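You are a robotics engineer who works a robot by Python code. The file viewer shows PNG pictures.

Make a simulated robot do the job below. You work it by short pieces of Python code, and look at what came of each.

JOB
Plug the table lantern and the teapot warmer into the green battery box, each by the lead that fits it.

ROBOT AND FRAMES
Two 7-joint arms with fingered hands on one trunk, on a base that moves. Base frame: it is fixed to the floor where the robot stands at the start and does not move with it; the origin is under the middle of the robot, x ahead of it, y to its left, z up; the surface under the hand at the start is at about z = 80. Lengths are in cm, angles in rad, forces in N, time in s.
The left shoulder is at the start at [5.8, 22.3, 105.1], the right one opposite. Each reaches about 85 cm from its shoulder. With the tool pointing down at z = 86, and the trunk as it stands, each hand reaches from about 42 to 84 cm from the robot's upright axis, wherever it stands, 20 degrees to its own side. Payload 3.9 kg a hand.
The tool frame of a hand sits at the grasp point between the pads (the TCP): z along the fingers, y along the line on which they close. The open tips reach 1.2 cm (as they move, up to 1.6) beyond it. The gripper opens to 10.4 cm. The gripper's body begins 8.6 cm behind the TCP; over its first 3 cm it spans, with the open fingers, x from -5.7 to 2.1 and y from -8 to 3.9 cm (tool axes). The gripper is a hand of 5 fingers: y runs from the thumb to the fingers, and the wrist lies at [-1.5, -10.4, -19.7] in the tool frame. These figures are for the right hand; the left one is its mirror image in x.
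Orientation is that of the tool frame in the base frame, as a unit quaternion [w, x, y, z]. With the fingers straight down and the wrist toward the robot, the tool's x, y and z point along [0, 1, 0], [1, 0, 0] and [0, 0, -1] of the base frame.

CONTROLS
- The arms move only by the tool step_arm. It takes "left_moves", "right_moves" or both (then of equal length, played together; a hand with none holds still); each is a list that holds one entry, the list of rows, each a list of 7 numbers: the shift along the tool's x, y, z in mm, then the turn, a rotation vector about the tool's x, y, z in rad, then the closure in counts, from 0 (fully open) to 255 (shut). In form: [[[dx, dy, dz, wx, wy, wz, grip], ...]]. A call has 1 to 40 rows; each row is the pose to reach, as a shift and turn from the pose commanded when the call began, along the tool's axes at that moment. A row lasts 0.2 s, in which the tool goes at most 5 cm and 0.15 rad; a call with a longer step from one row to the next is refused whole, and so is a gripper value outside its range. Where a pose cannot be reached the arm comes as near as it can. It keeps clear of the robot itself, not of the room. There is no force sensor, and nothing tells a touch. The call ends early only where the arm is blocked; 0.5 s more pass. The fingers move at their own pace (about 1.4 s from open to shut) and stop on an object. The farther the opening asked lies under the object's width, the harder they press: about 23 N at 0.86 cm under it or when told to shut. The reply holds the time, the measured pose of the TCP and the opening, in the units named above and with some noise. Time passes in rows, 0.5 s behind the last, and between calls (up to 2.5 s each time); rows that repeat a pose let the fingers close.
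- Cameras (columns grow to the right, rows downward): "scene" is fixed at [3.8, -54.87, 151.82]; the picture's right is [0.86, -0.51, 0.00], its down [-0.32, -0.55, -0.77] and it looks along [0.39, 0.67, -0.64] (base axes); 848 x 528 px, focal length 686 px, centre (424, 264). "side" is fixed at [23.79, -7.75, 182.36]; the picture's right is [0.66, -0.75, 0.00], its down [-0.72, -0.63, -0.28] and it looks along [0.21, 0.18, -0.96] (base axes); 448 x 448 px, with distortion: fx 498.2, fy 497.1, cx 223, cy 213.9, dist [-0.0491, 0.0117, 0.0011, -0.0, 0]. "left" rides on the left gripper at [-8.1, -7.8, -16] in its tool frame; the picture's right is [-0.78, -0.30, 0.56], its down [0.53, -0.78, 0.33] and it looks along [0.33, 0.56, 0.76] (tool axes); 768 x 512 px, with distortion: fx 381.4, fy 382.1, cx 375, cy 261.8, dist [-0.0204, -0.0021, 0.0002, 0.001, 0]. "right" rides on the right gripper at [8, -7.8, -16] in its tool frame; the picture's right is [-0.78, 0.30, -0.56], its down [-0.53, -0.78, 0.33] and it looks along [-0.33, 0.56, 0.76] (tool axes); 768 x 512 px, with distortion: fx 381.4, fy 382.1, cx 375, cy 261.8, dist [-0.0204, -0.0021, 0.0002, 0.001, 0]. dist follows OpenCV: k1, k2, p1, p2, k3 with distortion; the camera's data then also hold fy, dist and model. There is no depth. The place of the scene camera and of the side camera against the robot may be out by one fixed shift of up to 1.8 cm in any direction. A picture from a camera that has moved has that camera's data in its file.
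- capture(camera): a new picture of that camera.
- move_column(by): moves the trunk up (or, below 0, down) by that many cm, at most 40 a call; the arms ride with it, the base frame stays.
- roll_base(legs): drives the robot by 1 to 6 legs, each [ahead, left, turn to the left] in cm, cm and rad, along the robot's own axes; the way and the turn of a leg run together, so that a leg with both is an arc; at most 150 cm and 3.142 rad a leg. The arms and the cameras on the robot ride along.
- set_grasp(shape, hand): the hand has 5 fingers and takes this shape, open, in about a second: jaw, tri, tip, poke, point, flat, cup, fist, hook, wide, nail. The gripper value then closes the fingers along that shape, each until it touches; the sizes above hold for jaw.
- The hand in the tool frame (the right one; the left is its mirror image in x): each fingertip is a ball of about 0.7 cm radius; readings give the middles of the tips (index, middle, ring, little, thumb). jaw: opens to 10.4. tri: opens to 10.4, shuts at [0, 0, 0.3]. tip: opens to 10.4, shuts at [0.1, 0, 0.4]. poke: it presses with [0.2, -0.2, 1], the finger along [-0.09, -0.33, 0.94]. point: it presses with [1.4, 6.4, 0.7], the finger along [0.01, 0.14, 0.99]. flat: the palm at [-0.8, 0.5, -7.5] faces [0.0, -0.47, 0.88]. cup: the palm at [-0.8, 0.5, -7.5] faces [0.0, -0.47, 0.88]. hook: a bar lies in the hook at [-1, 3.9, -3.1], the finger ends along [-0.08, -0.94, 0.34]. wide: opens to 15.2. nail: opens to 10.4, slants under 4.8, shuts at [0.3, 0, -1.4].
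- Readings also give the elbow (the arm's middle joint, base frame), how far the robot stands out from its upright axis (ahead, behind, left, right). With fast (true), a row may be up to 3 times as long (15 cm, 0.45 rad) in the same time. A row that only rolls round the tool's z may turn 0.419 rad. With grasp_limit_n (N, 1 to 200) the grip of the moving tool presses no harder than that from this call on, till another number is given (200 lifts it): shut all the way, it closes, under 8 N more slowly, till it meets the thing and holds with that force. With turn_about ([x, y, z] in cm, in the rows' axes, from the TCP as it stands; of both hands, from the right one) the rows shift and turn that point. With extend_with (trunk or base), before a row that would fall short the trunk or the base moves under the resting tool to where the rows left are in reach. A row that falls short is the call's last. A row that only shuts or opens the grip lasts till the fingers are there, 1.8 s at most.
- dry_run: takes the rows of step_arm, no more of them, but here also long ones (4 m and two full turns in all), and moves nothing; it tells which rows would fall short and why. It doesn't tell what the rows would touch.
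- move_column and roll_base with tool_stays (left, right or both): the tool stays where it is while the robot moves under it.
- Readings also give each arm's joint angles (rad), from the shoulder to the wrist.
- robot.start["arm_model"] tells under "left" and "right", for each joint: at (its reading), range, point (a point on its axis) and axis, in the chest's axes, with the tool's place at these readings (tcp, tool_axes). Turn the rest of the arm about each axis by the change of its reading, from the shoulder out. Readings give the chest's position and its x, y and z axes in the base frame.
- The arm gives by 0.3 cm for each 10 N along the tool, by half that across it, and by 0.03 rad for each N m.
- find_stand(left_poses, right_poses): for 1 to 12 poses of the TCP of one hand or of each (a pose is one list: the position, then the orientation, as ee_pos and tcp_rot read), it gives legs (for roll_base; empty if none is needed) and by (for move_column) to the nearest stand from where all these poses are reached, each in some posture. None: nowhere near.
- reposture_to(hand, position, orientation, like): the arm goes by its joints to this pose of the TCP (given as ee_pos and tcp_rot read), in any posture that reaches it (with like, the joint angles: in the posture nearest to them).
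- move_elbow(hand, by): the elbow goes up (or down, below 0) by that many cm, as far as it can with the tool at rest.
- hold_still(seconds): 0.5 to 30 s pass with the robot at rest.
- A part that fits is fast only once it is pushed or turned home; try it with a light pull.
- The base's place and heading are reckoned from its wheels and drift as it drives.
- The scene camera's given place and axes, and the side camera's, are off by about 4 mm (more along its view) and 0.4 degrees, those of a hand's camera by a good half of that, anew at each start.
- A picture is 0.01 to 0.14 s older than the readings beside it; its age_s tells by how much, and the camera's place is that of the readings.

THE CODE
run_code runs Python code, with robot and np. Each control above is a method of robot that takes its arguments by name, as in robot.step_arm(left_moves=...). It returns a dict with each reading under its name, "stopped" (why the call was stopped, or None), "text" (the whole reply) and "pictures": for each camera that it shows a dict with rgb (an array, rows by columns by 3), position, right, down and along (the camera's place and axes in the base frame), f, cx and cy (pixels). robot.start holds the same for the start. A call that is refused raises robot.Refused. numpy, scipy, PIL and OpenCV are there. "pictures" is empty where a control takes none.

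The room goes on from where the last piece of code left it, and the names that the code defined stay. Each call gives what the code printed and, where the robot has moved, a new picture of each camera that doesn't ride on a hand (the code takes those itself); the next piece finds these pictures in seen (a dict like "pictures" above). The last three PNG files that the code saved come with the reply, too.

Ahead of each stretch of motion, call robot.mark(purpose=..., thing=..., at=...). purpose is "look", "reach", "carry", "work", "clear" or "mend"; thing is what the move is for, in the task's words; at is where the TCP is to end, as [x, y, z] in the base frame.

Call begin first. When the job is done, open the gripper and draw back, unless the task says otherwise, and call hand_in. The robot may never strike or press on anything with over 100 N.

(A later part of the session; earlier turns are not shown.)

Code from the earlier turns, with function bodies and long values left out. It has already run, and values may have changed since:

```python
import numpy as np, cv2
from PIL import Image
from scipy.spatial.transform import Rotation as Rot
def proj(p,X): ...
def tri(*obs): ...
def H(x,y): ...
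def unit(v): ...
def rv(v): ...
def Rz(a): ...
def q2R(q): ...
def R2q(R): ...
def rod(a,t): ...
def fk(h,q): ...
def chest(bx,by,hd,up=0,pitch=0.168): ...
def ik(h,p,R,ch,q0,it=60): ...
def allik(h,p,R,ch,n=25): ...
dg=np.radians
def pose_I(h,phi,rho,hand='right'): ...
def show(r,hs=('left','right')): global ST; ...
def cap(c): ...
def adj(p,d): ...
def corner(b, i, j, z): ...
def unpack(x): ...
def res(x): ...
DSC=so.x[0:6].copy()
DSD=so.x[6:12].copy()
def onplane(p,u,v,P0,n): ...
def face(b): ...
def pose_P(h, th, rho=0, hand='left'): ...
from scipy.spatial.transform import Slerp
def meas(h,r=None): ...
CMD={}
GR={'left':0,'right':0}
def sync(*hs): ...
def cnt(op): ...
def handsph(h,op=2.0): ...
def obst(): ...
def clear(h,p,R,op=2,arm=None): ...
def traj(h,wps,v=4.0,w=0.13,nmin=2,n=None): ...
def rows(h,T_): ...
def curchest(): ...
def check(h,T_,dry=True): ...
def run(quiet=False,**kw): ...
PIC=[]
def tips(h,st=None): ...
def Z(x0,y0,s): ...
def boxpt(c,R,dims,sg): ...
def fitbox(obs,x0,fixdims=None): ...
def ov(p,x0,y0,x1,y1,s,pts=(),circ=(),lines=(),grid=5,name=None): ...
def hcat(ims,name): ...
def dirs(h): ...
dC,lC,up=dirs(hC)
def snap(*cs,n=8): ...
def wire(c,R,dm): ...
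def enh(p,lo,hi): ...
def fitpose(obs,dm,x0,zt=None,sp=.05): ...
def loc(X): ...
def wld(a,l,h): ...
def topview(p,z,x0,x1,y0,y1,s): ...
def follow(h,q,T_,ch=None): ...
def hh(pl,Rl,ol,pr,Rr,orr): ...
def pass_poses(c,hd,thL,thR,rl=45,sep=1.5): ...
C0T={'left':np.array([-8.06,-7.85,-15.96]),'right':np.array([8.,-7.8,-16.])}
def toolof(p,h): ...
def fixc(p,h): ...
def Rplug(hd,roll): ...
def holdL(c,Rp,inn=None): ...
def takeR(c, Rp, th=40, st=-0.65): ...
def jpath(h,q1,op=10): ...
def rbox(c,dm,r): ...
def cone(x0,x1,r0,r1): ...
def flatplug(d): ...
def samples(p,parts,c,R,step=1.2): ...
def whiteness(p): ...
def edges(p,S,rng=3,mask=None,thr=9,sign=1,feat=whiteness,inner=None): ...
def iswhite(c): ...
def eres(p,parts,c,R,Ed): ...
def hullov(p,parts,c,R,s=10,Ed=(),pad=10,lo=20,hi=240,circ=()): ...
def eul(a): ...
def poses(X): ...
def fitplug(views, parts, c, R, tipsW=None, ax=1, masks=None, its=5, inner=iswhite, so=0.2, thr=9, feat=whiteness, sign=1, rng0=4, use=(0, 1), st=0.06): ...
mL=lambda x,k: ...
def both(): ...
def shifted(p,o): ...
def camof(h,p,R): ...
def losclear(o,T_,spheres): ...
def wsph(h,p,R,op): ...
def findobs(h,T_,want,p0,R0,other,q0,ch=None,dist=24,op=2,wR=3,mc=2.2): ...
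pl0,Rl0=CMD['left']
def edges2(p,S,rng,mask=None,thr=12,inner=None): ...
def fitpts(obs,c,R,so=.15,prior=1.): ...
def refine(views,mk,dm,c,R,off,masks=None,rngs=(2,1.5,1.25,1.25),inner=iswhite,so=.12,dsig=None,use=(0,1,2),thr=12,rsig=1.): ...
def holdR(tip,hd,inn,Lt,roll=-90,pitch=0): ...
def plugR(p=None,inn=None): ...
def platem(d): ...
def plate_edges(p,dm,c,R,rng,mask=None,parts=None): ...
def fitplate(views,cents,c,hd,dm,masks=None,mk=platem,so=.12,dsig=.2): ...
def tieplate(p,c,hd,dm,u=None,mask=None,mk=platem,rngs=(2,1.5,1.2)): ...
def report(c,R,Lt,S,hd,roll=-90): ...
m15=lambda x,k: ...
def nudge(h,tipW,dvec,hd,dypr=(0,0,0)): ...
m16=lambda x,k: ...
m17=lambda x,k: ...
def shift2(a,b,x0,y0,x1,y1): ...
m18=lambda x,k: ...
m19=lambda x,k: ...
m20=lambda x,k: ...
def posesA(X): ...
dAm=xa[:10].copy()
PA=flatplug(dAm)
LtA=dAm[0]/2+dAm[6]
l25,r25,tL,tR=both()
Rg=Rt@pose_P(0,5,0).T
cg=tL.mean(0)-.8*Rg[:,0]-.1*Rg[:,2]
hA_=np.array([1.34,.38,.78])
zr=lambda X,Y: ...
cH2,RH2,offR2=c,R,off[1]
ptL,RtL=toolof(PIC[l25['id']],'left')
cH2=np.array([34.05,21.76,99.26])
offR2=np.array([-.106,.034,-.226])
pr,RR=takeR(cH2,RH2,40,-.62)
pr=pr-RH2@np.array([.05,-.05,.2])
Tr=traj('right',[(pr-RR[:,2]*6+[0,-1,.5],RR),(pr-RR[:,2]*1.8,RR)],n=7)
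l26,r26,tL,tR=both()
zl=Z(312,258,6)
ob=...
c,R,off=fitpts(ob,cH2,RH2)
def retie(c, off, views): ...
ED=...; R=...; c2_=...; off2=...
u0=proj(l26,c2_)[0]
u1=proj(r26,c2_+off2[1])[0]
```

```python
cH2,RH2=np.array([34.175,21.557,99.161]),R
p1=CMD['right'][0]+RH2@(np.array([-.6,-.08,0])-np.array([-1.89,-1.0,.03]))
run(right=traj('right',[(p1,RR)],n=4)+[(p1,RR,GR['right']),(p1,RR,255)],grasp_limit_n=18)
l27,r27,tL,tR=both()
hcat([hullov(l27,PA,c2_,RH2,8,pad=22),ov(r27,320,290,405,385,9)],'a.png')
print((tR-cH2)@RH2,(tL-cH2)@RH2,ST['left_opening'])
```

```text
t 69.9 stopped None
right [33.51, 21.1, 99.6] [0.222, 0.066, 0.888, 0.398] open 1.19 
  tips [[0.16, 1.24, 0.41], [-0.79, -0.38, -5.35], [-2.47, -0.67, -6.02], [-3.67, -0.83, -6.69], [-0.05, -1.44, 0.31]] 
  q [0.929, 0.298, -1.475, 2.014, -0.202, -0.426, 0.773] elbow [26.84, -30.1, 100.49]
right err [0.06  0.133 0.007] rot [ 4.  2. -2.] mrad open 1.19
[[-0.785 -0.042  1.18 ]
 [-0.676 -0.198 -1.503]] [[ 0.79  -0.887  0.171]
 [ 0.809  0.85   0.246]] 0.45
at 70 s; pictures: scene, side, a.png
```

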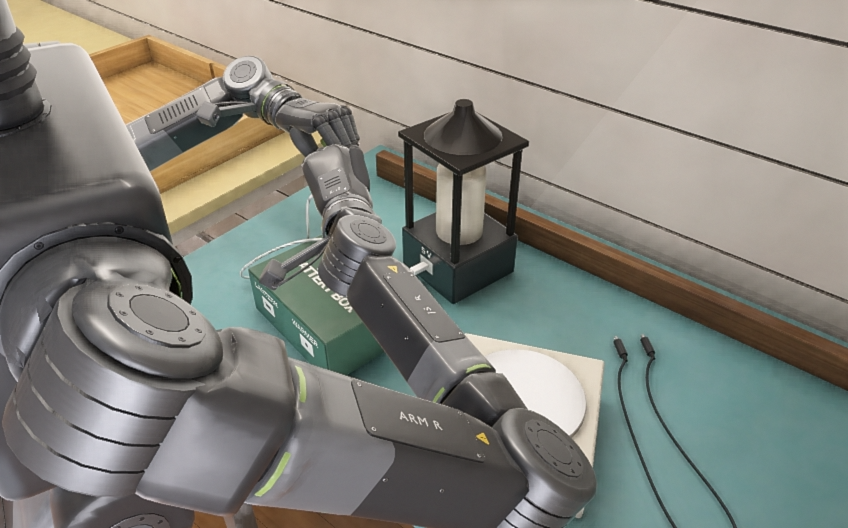

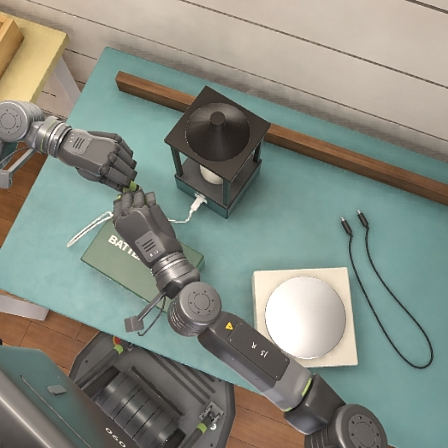

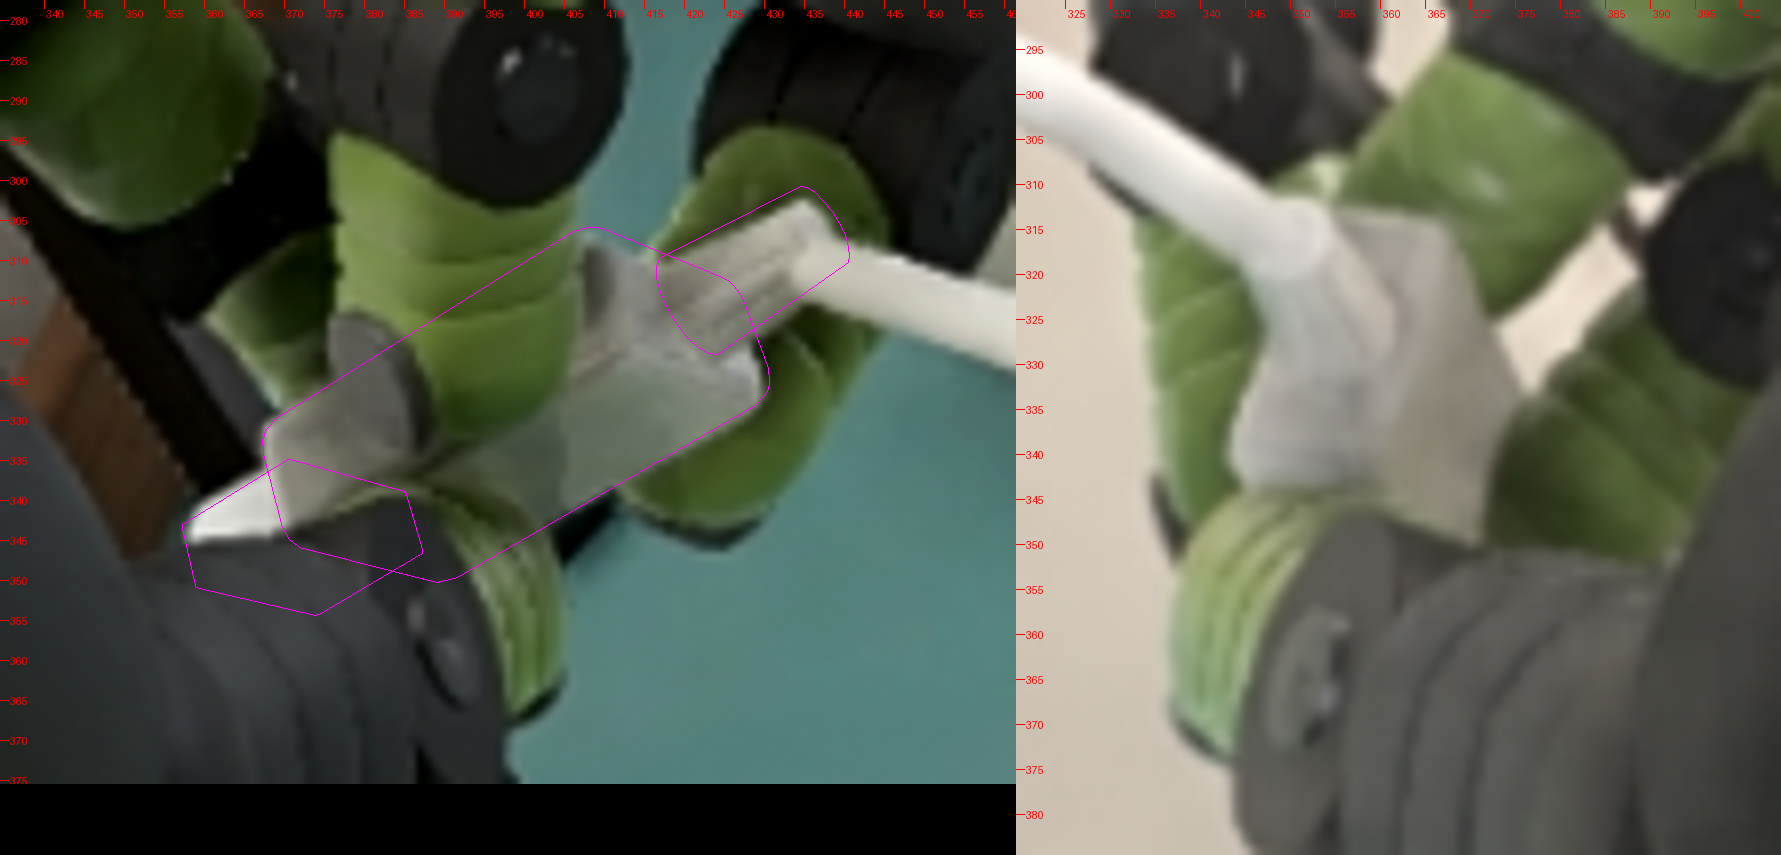

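```python
pl1,Rl1=CMD['left'];pm=np.array([41,32,99.5]);Rm=Rz(.1)@Rl0
robot.mark(purpose='clear',thing='large plug of the white lead',at=list(map(float,pm)))
a=pl1-Rl1[:,2]*2.8+[.8,0,0]
Tl=[(pl1,Rl1,cnt(1.8))];GR['left']=cnt(1.8)
Tl+=traj('left',[(a,Rl1,cnt(1.9)),(pm,Rm,cnt(2.2))],n=7)
check('left',Tl,False)
run(left=Tl)
l28,r28,tL,tR=both();print(ST['right_opening'],ST['right_fingertips'])
hcat([hullov(l28,PA,cH2,RH2,9,pad=18),hullov(r28,PA,cH2,RH2,10,pad=18)],'a.png')
hcat([Image.fromarray(l28['rgb']),Image.fromarray(r28['rgb'])],'b.png')
```

```text
left 8 rows; clear {'roof': (5.1, 0), 'post': (5.9, 0), 'yellow': (4.7, 0)} q [ 0.107  0.846  0.227  1.606  2.185 -1.343 -1.142] e 0.0 elbow [ 5.202 47.133 98.839]
t 72.8 stopped None
left [40.95, 31.81, 99.63] [0.384, 0.898, 0.214, 0.032] open 1.98 
  tips [[-0.15, 1.84, 0.4], [0.93, -0.38, -4.66], [2.54, -0.65, -5.55], [3.67, -0.91, -6.16], [-0.04, -1.88, 0.33]] 
  q [0.098, 0.846, 0.232, 1.628, 2.178, -1.332, -1.129] elbow [4.95, 47.07, 98.82]
left err [-0.05 -0.19  0.13] rot [ 1.  2. -0.] mrad open 1.98
1.18 [[0.16, 1.24, 0.41], [-0.83, -0.18, -5.8], [-2.6, -0.47, -6.49], [-3.67, -0.55, -7.07], [-0.05, -1.44, 0.31]]
at 73 s; pictures: scene, side, a.png, b.png
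```

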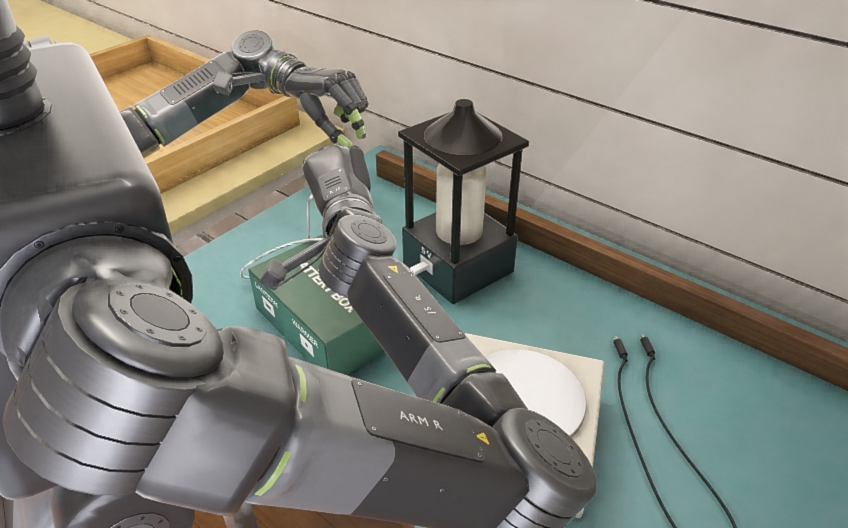

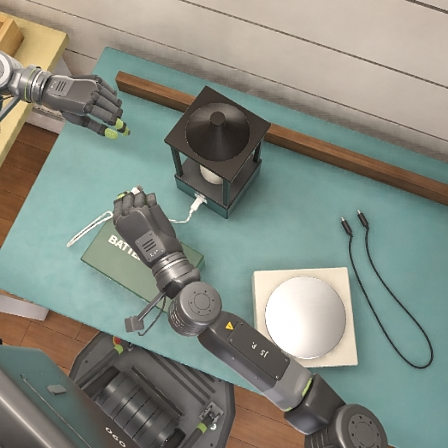

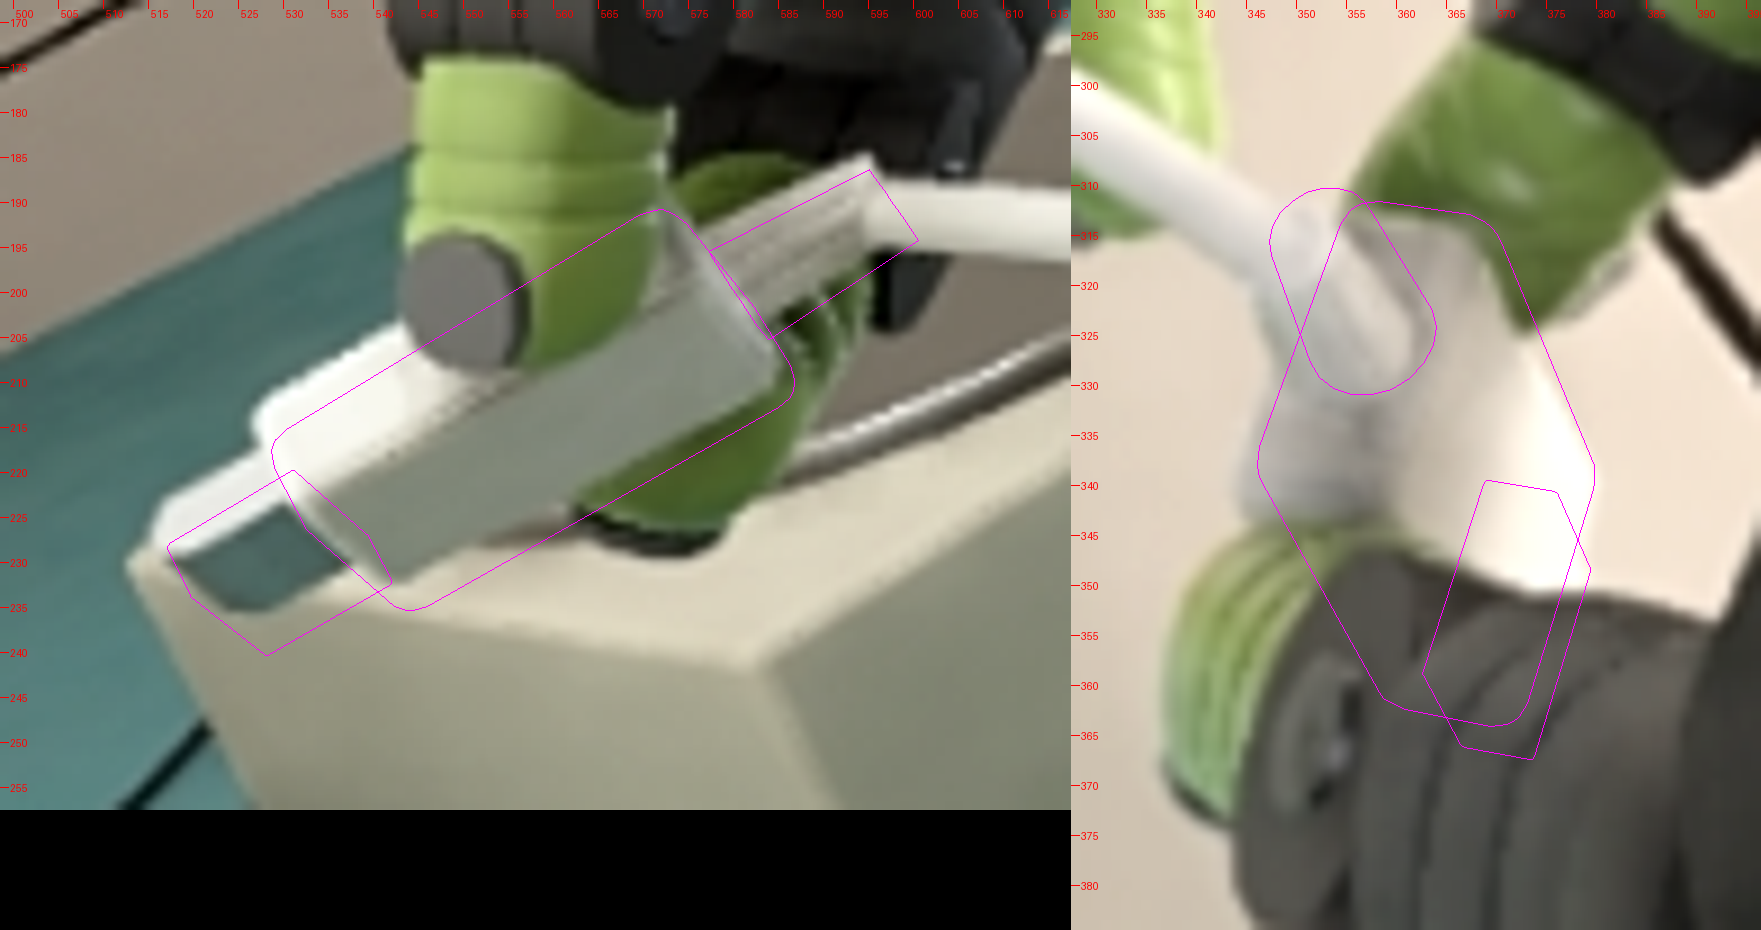

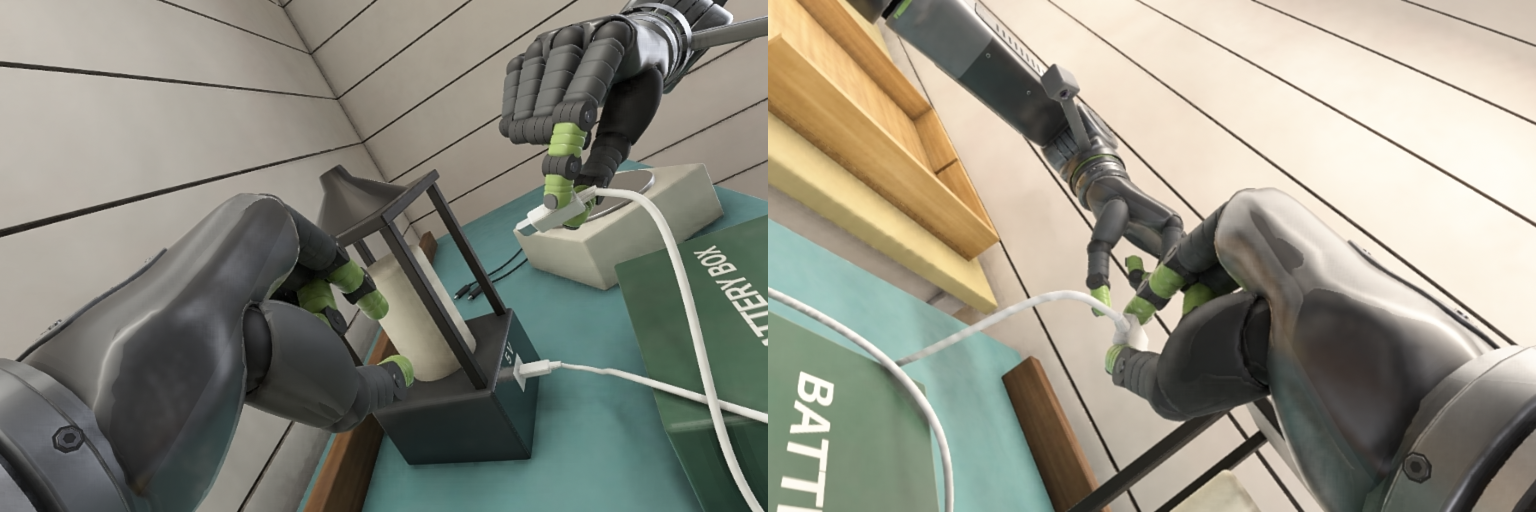

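```python
zl=Z(499,168,9);zr=lambda X,Y:Z(328,292,10)(X-1071,Y)
ob=[(r28,[-2.37,0,0],zr(1300,255)),(r28,hA_*[-1,-1,1],zr(1475,232)),(r28,hA_*[-1,1,-1],zr(1238,505)),(r28,hA_*[-1,-1,-1],zr(1385,522)),
    (l28,[-2.37,0,0],zl(885,188)),(l28,hA_*[-1,1,-1],zl(778,380)),(l28,hA_*[1,-1,1],zl(250,410)),(l28,hA_*[1,1,1],zl(300,497)),(l28,hA_*[1,1,-1],zl(385,590))]
c,R,off=fitpts(ob,cH2,RH2)
c,R,off,ED,dm=refine([r28,l28],flatplug,dAm,c,R,off,masks=[lambda x,k:(x[1]<342 or (x[0]>372 and x[1]<349)) and not(x[0]<352 and x[1]<322),lambda x,k:not(541<x[0]<574 and x[1]<208) and not(545<x[0]<565 and x[1]>220)],dsig=[.1,.05,.1,.1,.05,.05,.1,.05,.1,.03],rngs=(1.5,1.25,1.25),so=.04)
hcat([hullov(r28,flatplug(dm),c,R,12,ED[0]),hullov(l28,flatplug(dm),c+off[1],R,10,ED[1])],'a.png')
ptR,RtR=toolof(PIC[r28['id']],'right');inA=(RtR.T@(c-ptR),RtR.T@R);print(inA[0],np.degrees(Rot.from_matrix((RtR@pose_P(0,40,0,'right').T).T@R@rod([1,0,0],dg(90))).as_euler('ZYX')))
SA=np.array([20.8,20.05,83.9]);hB=10.3;dB,lB,_=dirs(hB)
pI,RI=holdR(SA-1.2*dB,hB,inA,LtA)
for st in[(-16,-5.6,0),(-18,-6,0),(-16,-5,10)]:
    ch=chest(st[0]-4.2,st[1],dg(st[2]),14.4,.023);print(st)
    q,e,pts=ik('right',pI,RI,ch,ST['right_joint angles']);print(' R',q,round(e,3),pts[3],pts[5],'cam',pI+RI@C0T['right'])
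    pV,RV=findobs('left',SA,np.array([-.35,.78,.5])@np.array([dB,lB,up]),np.array([27,31,91.]),Rz(.1)@Rl0,('right',pI,RI,1),ST['left_joint angles'],ch,mc=2.5)
```

```text
pts c [34.126 21.449 99.107] [ 13.787   5.492 -43.43 ] [ 0.105 -0.024  0.203] max 1.35
fit c [34.191 21.514 99.068] ypr [ 11.251   6.13  -43.64 ] off [ 0.023 -0.005  0.263] n [54, 120] med 0.12 sig [0.035 0.039 0.008] [1.484 0.33  0.605] dims [2.803 0.879 1.781 1.011 0.349 0.279 0.853 0.444 1.205 0.218]
[-0.364 -0.033  0.96 ] [-0.271 -1.035 -1.339]
(-16, -5.6, 0)
 R [ 1.323 -0.166 -1.989  1.672  0.274 -0.828  0.507] 0.0 [ 16.192 -20.532 110.778] [  7.477   6.592 100.446] cam [ 1.992  8.468 91.641]
p [24.267 27.231 90.218] cam [ 8.879 37.588 96.32 ] D 24.6 dir [-0.485  0.714  0.505] px [548.126 328.196] clear 2.5 hands 8.5 los 5.5 turn 0.14 
 q [-0.057  0.704  0.279  1.558  2.095 -1.273 -1.387] 0.0 elbow [-14.463  38.498  95.487] armclear 2.5
(-18, -6, 0)
 R [ 1.355 -0.175 -2.002  1.612  0.304 -0.76   0.508] 0.0 [ 14.406 -20.656 111.759] [  7.477   6.592 100.446] cam [ 1.992  8.468 91.641]
p [24.267 27.231 90.218] cam [ 8.879 37.588 96.32 ] D 24.6 dir [-0.485  0.714  0.505] px [548.126 328.196] clear 2.5 hands 8.5 los 5.5 turn 0.14 
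 q [ 0.027  0.709  0.233  1.484  2.084 -1.285 -1.393] 0.0 elbow [-14.37   38.14   95.612] armclear 2.5
(-16, -5, 10)
 R [ 1.288  0.03  -1.947  1.813  0.205 -0.954  0.542] 0.0 [ 19.773 -19.573 109.537] [  7.477   6.592 100.446] cam [ 1.992  8.468 91.641]
p [24.267 27.231 90.218] cam [ 8.879 37.588 96.32 ] D 24.6 dir [-0.485  0.714  0.505] px [548.126 328.196] clear 2.5 hands 8.5 los 5.5 turn 0.14 
 q [ 0.233  0.649 -0.032  1.468  2.032 -1.267 -1.368] 0.0 elbow [-14.537  38.864  95.031] armclear 2.5
at 73 s; pictures: a.png
```

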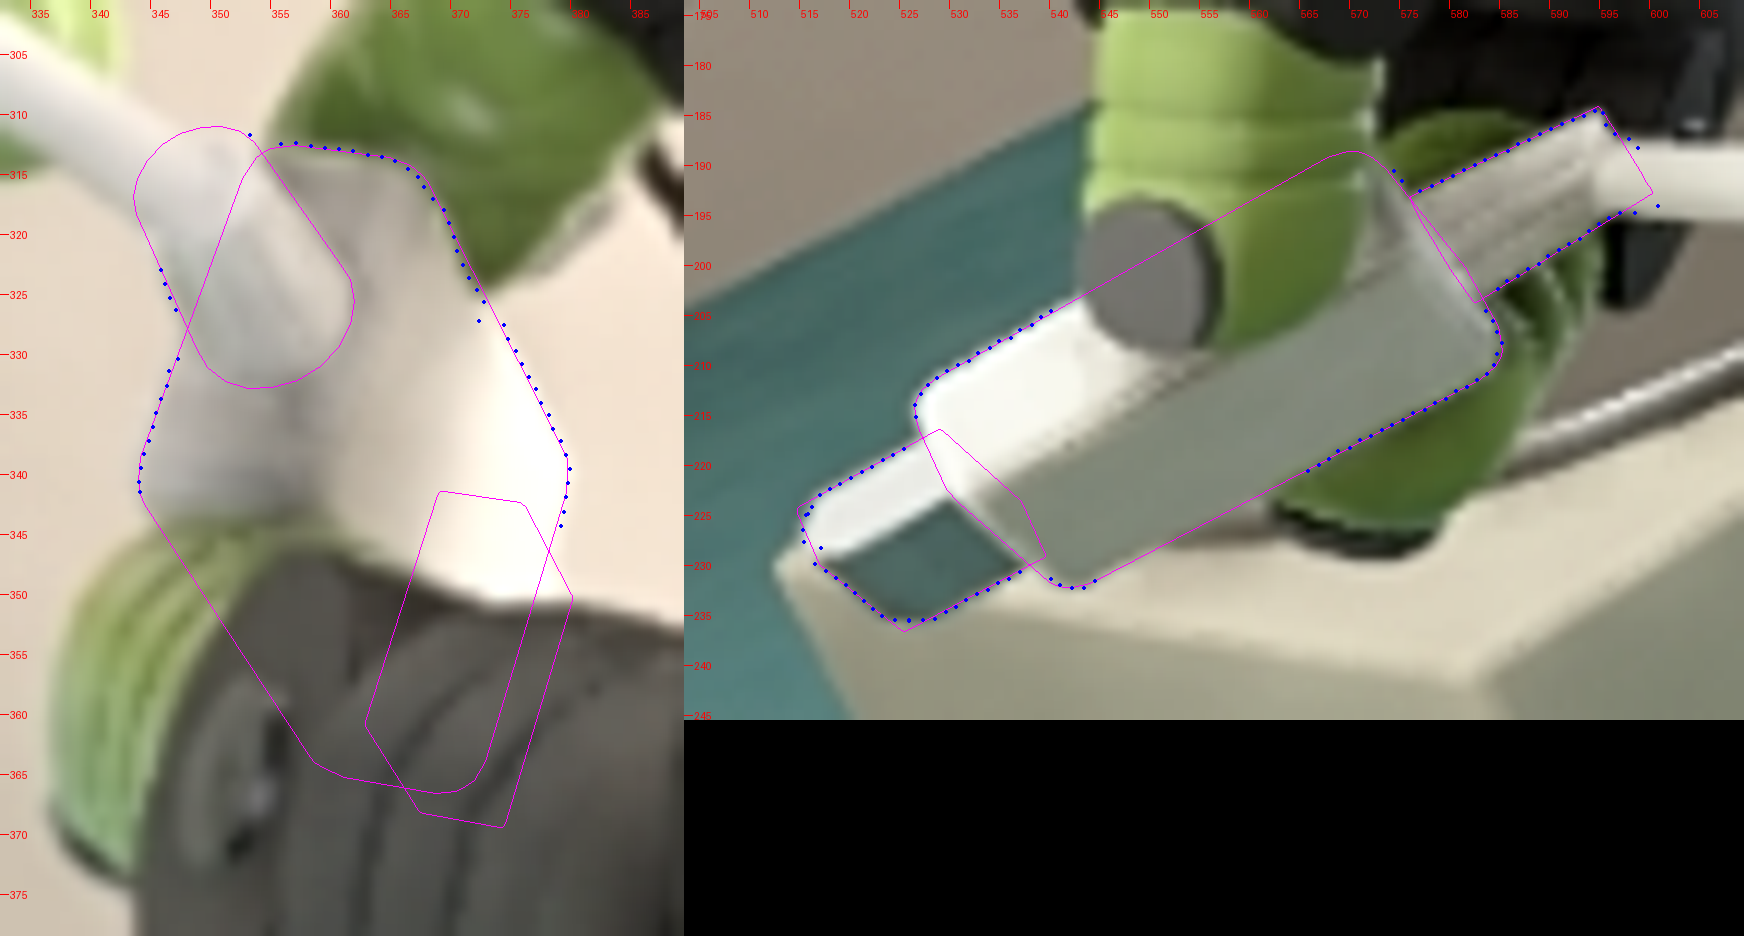

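```python
dAm=dm.copy();PA=flatplug(dAm);LtA=dAm[0]/2+dAm[6]
robot.mark(purpose='carry',thing='large plug of the white lead, to the battery box',at=list(map(float,pI)))
r=robot.roll_base(legs=[[-16.5,-3.8,0.17]]);show(r);print(r['robot x, y, heading'],r['chest position']);sync()
l29,r29,tL,tR=both();s29,d29=snap('scene','side')
hcat([Image.fromarray(l29['rgb']),Image.fromarray(r29['rgb'])],'b.png')
print(proj(l29,SA),proj(r29,SA))
```

```text
t 74.8 stopped None
left [18.4, 33.47, 99.67] [0.379, 0.875, 0.295, 0.068] open 1.98 
  tips [[-0.15, 1.84, 0.4], [0.93, -0.38, -4.66], [2.54, -0.65, -5.55], [3.67, -0.91, -6.16], [-0.04, -1.88, 0.33]] 
  q [0.096, 0.846, 0.234, 1.63, 2.178, -1.33, -1.127] elbow [-19.44, 42.2, 98.81]
right [12.92, 21.33, 99.58] [0.186, -0.014, 0.89, 0.416] open 1.18 
  tips [[0.16, 1.24, 0.41], [-0.83, -0.18, -5.8], [-2.6, -0.47, -6.49], [-3.67, -0.55, -7.07], [-0.05, -1.44, 0.31]] 
  q [0.927, 0.3, -1.475, 2.014, -0.204, -0.424, 0.773] elbow [15.5, -30.12, 100.66]
[-15.96, -5.26, 0.177] [-18.62, -5.47, 120.01]
[[560.183 385.345]] [[215.493 610.935]]
at 75 s; pictures: scene, side, b.png
```

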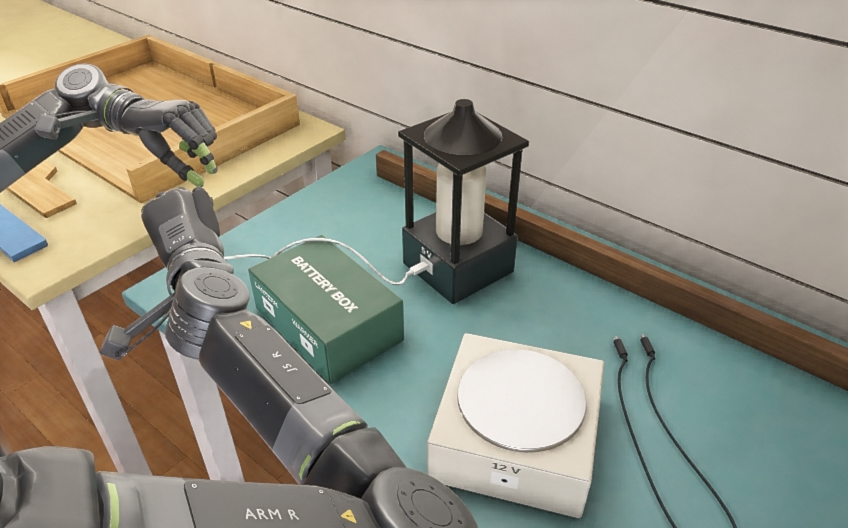

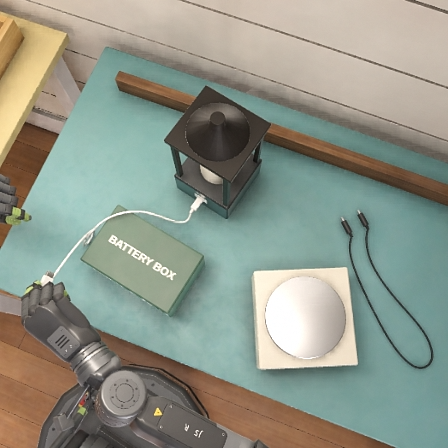

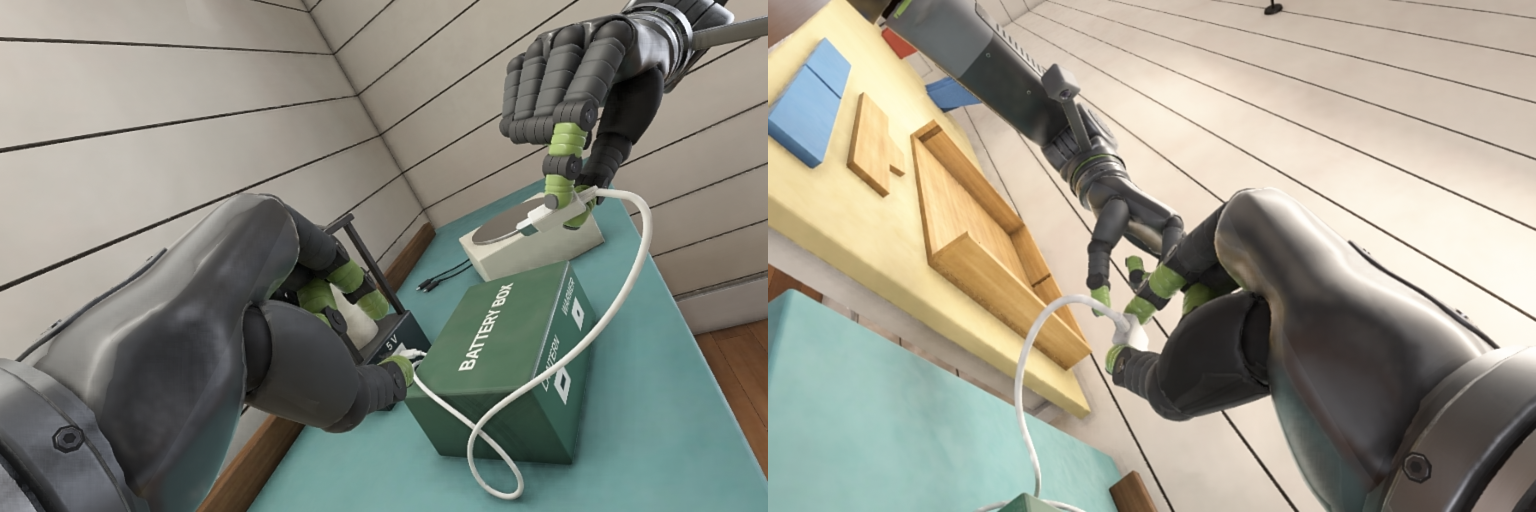

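```python
hcat([ov(enh(l29,10,220),545,355,585,415,14),ov(enh(l29,10,220),562,288,595,340,14)],'a.png')
d29c=adj(d29,DSD);s29c=adj(s29,DSC)
print(tri((l29,562.5,385),(s29c,267.8,306)),tri((l29,578,313.5),(s29c,306,344.3)))
Sl=Slerp([0,1],Rot.from_matrix([CMD['right'][1],RI]))
```

```text
(array([20.703, 19.913, 83.824]), [0.02, 0.02]) (array([22.431,  9.918, 84.019]), [0.01, 0.01])
at 75 s; pictures: a.png
```

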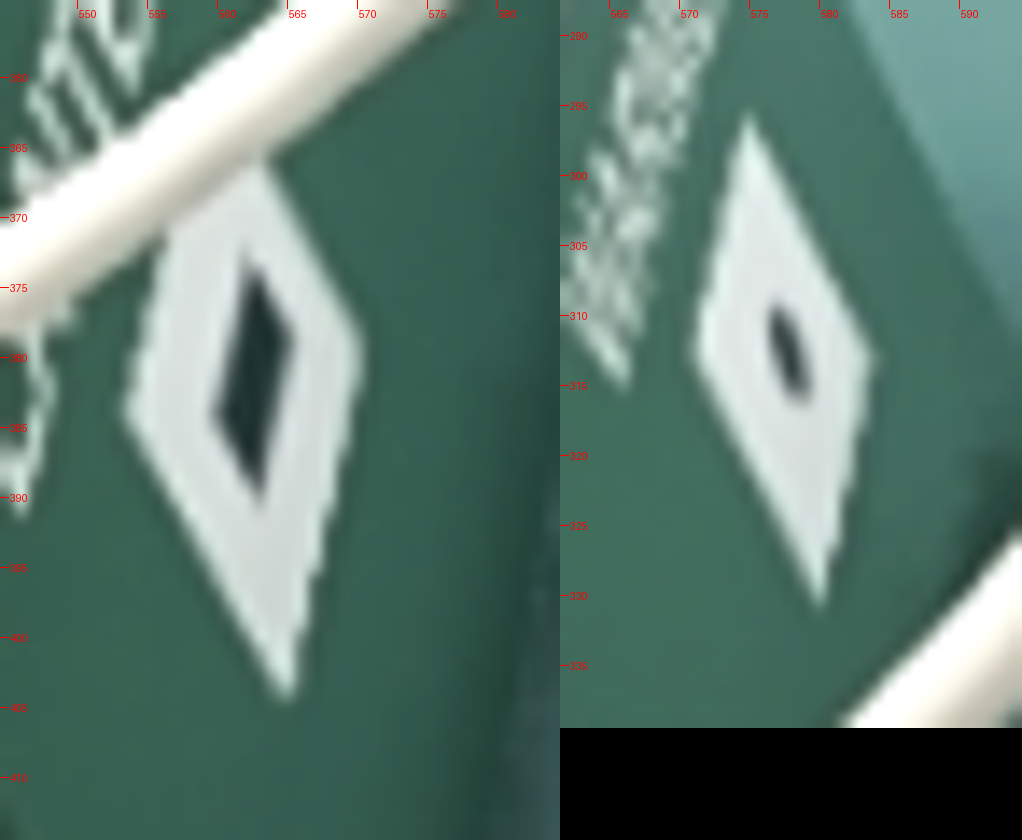

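```python
SA=np.array([20.72,19.93,84.05]);pI,RI=holdR(SA-1.2*dB,hB,inA,LtA)
pV=np.array([24.3,29.3,91.3])
Sl=Slerp([0,1],Rot.from_matrix([CMD['right'][1],RI]))
Tr=traj('right',[(pI-2.2*dB+6*up+.5*lB,Sl(.8).as_matrix()),(pI-1*dB+1.2*up,RI),(pI,RI)],n=13);check('right',Tr)
Tl=traj('left',[(pV,RV)],n=9);check('left',Tl,False)
print([hh(a[0],a[1],2,b[0],b[1],1.2)[0] for a,b in zip(Tl+[Tl[-1]]*4,Tr)])
run(left=Tl,right=Tr)
l30,r30,tL,tR=both();s30,d30=snap('scene','side',n=16)
hcat([Image.fromarray(l30['rgb']),Image.fromarray(r30['rgb'])],'b.png')
c,R=plugR(PIC[r30['id']],inA)
hcat([hullov(l30,PA,c,R,7,pad=40),hullov(r30,PA,c,R,7,pad=35)],'a.png')
```

```text
right 13 rows; clear {'box': (3.6, 12), 'table': (3.6, 12)} q [ 1.263  0.02  -1.91   1.786  0.222 -0.956  0.496] e 0.0 elbow [ 19.279 -20.178 108.774]
every row is in reach
right fingertips at the last pose, as now bent (base frame): [[16.5, 20.5, 84.2], [13.6, 18.4, 89.6], [14.6, 18.3, 91.3], [15.1, 18.3, 92.4], [17.0, 18.0, 84.3]]
left 9 rows; clear {'box': (4.6, 8), 'yellow': (4.1, 8)} q [ 0.292  0.672 -0.006  1.384  2.047 -1.347 -1.373] e 0.0 elbow [-13.79   38.619  95.816]
[10.56, 10.71, 10.95, 11.2, 11.39, 11.58, 11.78, 11.88, 11.7, 11.46, 11.01, 10.4, 9.92]
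t 78.6 stopped None
left [24.21, 29.24, 91.35] [0.373, 0.888, 0.256, 0.083] open 1.98 
  tips [[-0.15, 1.84, 0.4], [0.93, -0.38, -4.66], [2.54, -0.65, -5.55], [3.67, -0.91, -6.16], [-0.04, -1.88, 0.33]] 
  q [0.278, 0.67, 0.012, 1.415, 2.039, -1.344, -1.353] elbow [-13.9, 38.32, 95.43]
right [16.63, 19.45, 84.84] [0.332, -0.084, 0.939, 0.041] open 1.09 
  tips [[-0.06, 1.31, 0.43], [-0.83, -0.18, -5.8], [-2.5, -0.3, -6.52], [-3.67, -0.55, -7.07], [0.24, -1.34, 0.31]] 
  q [1.267, 0.023, -1.899, 1.798, 0.227, -0.967, 0.487] elbow [19.61, -20.15, 108.89]
left err [-0.09 -0.06  0.05] rot [-2.  2.  0.] mrad open 1.98
right err [0.184 0.28  0.272] rot [-2. -2.  1.] mrad open 1.09
at 79 s; pictures: scene, side, b.png, a.png
```

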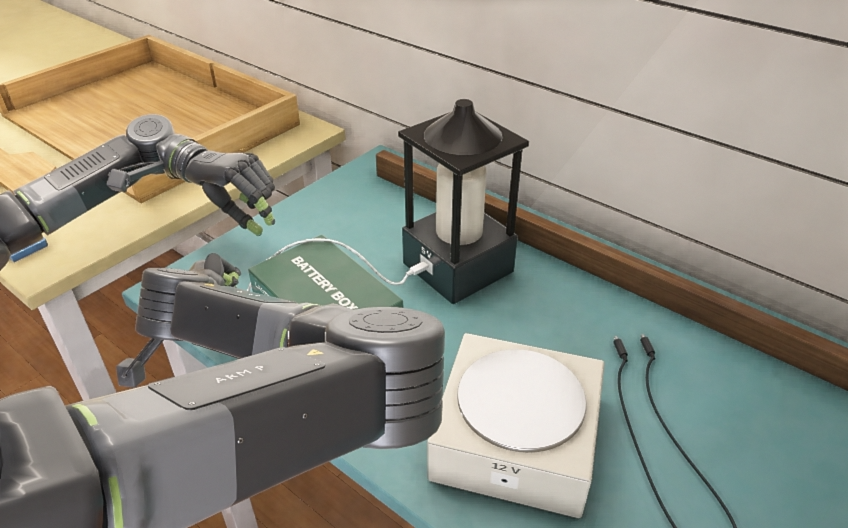

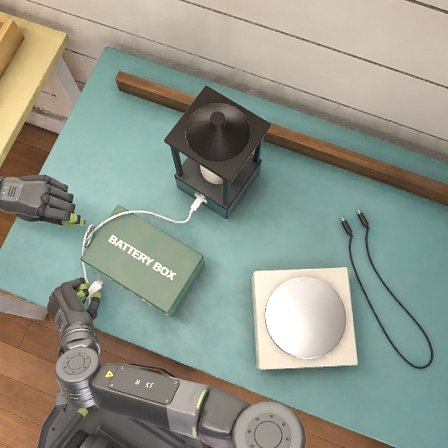

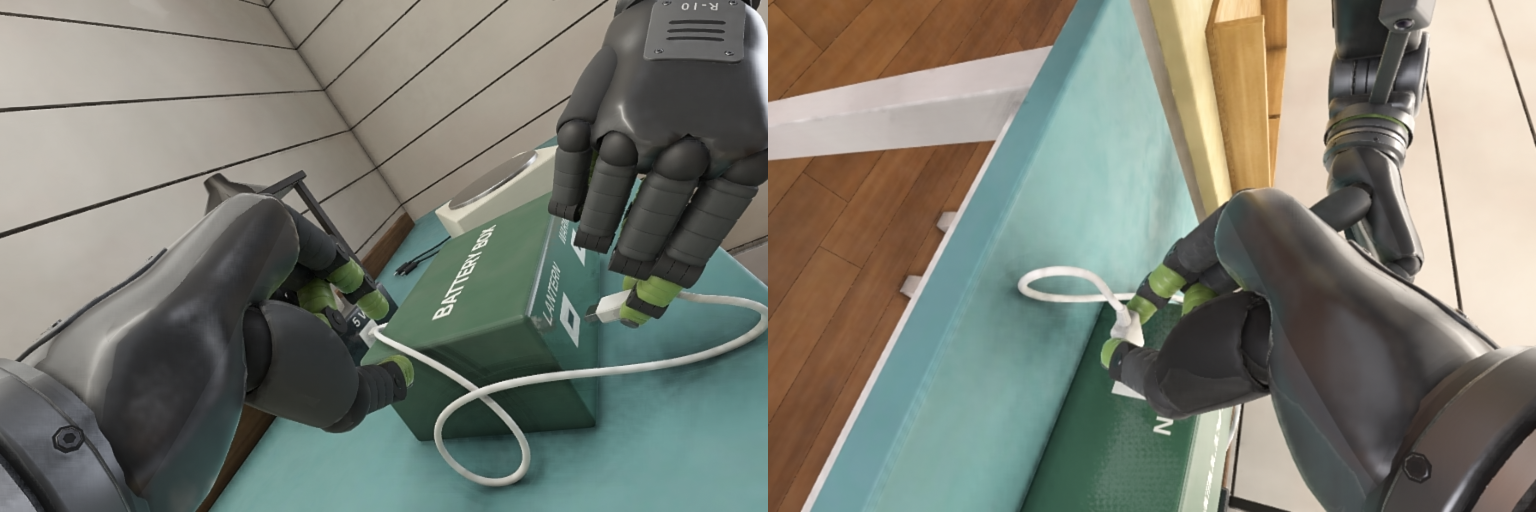

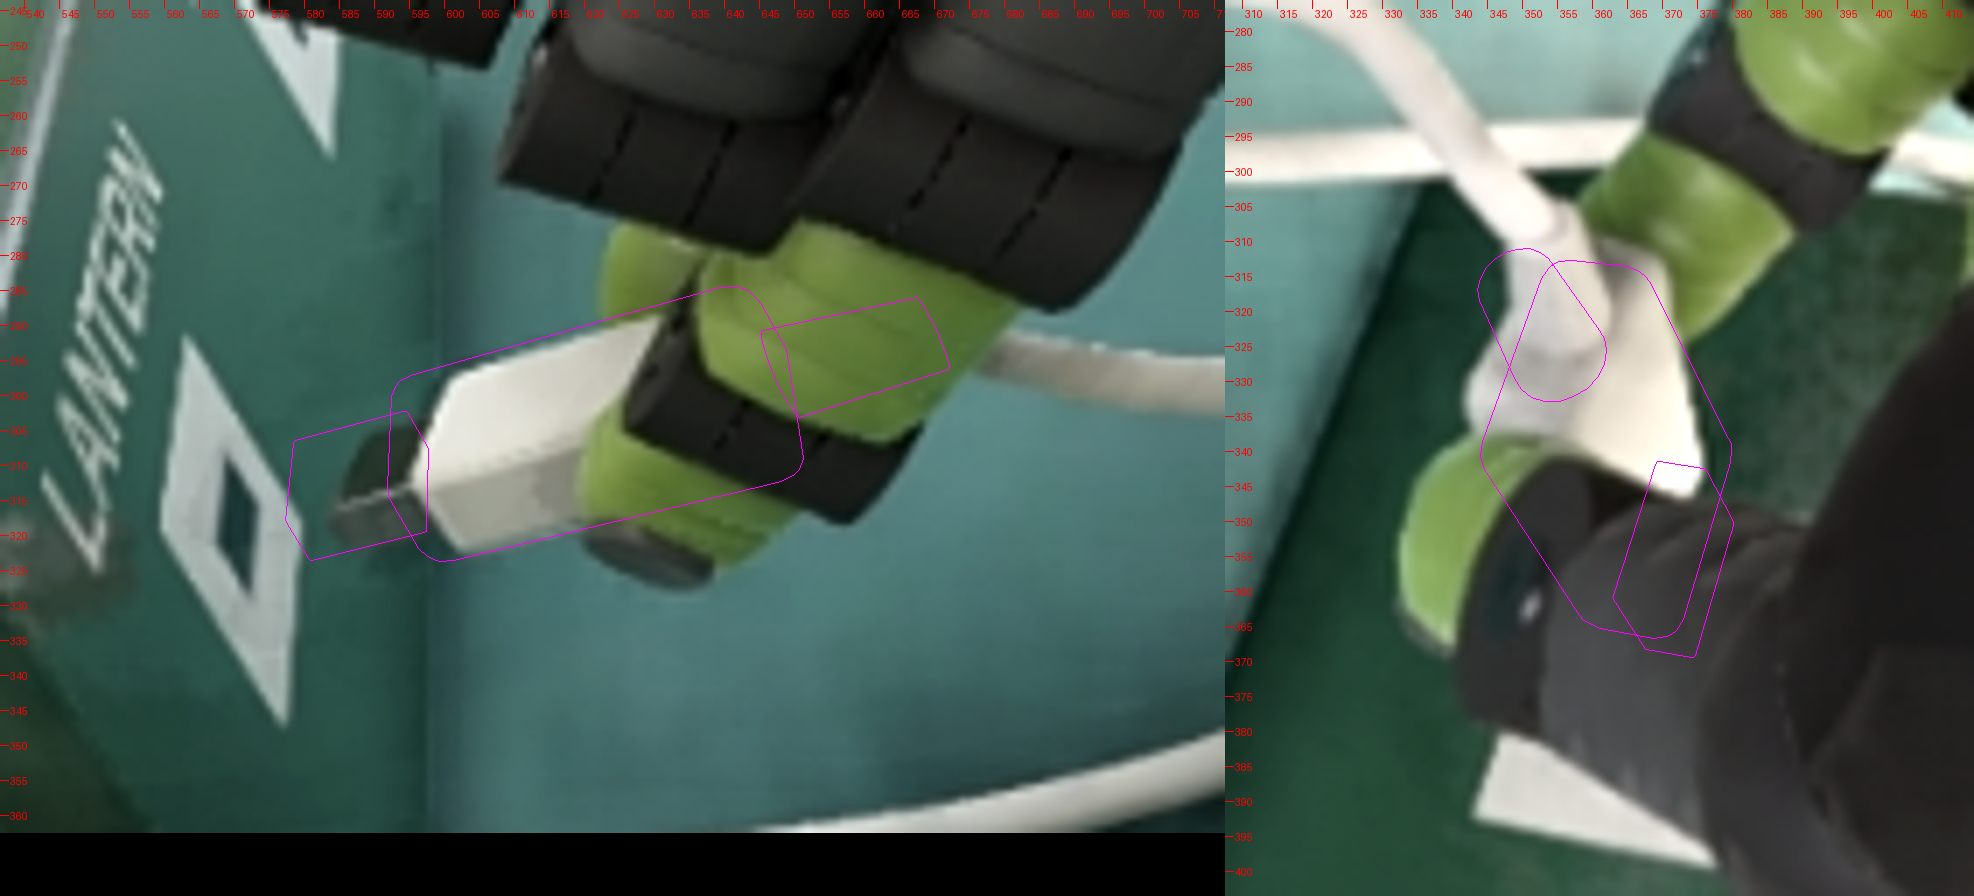

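```python
vw=[l30,l29,r30]
SAc,hBf,dPA,offP,EDp=fitplate(vw,[(570.3,319),(562.3,381.3),None],SA,10.3,[3.03,2.25,1.38,.6],masks=[None,lambda x,k:x[1]>372 or x[0]>565,lambda x,k:False],dsig=[.01,.01,.2,.2])
# tie the right camera by the two plate edges that it sees
cr=np.array([SAc+Rz(dg(hBf))@q for q in platem(dPA)[0]]);print(proj(r30,cr))
l30s=shifted(l30,offP[0])
ob=[(l30s,hA_*[1,-1,-1],(600.8,297.5)),(l30s,hA_*[1,-1,1],(595.1,312.4)),(l30s,hA_*[1,1,1],(601.5,322.5)),(l30s,[LtA,-.19,.55],(583.6,317.1)),(l30s,[LtA,-.19,-.55],(589.1,305.6)),
    (r30,[-2.39,0,0],(353.2,306.2)),(r30,hA_*[-1,-1,1],(369.6,312.4)),(r30,hA_*[-1,1,-1],(341.4,332.6)),(r30,hA_*[1,-1,1],(375.8,343.8))]
c,R,off=fitpts(ob,c,R)
hcat([hullov(l30s,PA,c,R,9,pad=22),hullov(r30,PA,c+off[1],R,9,pad=30),ov(r30,335,370,390,410,9,lines=[cr[[0,1,2,3,0]]])],'a.png')
report(c,R,LtA,SAc,hBf)
```

```text
plate [20.669 19.647 83.921] hd 10.32 [3.033 2.247 1.367 0.616] med 0.14 [127, 85, 0]
[[-0.053 -0.011 -0.039]
 [ 0.053  0.011  0.039]
 [ 0.    -0.     0.   ]]
[[394.65  351.273]
 [360.033 345.861]
 [344.167 393.698]
 [380.951 401.452]]
pts c [17.384 19.491 84.164] [ -0.272   4.936 -85.727] [-0.062 -0.002 -0.003] max 1.28
tip ahead,left,up (cm) [-1.052  0.022  0.049]  yaw,pitch(down+),roll [-10.589   4.936   4.273]
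at 79 s; pictures: none, as the robot has not moved
```

```python
mR=lambda x,k:k==0 and x[1]>381+max(0,(x[0]-347))*.62+1.5
r30s,Er=tieplate(r30,SAc,hBf,dPA,proj(r30,SAc)[0]+[-1.4,-1.3],mR);print(len(Er),r30s['position']-r30['position'])
mLa=lambda x,k:x[0]<617 or (x[1]<293 and x[0]<628);mRa=lambda x,k:(x[1]<336 or (x[0]>372 and x[1]<344)) and not(x[0]<354 and x[1]<311)
c,R,off,ED,_=refine([l30s,r30s],flatplug,dAm,c,R,np.zeros((2,3)),masks=[mLa,mRa],rngs=(2,1.5,1.25,1.25),so=.004)
e,y=report(c,R,LtA,SAc,hBf)
hcat([hullov(l30s,PA,c,R,9,ED[0],pad=14),hullov(r30s,PA,c,R,11,ED[1],pad=8),hullov(r30s,platem(dPA)[:1],SAc,Rz(dg(hBf)),6,Er,pad=5)],'a.png')
```

```text
30 [ 0.058 -0.036  0.082]
fit c [17.314 19.457 84.24 ] ypr [  2.777   6.196 -83.619] off [ 0. -0.  0.] n [64, 61] med 0.21 sig [0.013 0.008 0.006] [0.386 0.208 0.306] dims []
tip ahead,left,up (cm) [-1.112  0.12   0.076]  yaw,pitch(down+),roll [-7.54   6.196  6.381]
at 79 s; pictures: none, as the robot has not moved
```

```python
def hcat(ims,name):
    im=Image.new('RGB',(sum(i.width for i in ims),max(i.height for i in ims)));x=0
    for i in ims: im.paste(i,(x,0));x+=i.width
    if im.width>1900: im=im.resize((1900,int(im.height*1900/im.width)),Image.LANCZOS)
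    im.save(name)
hcat([hullov(l30s,PA,c,R,9,ED[0],pad=10),hullov(r30s,PA,c,R,11,ED[1],pad=6),hullov(r30s,platem(dPA)[:1],SAc,Rz(dg(hBf)),6,Er,pad=5)],'a.png')
```

```text
at 79 s; pictures: a.png
```

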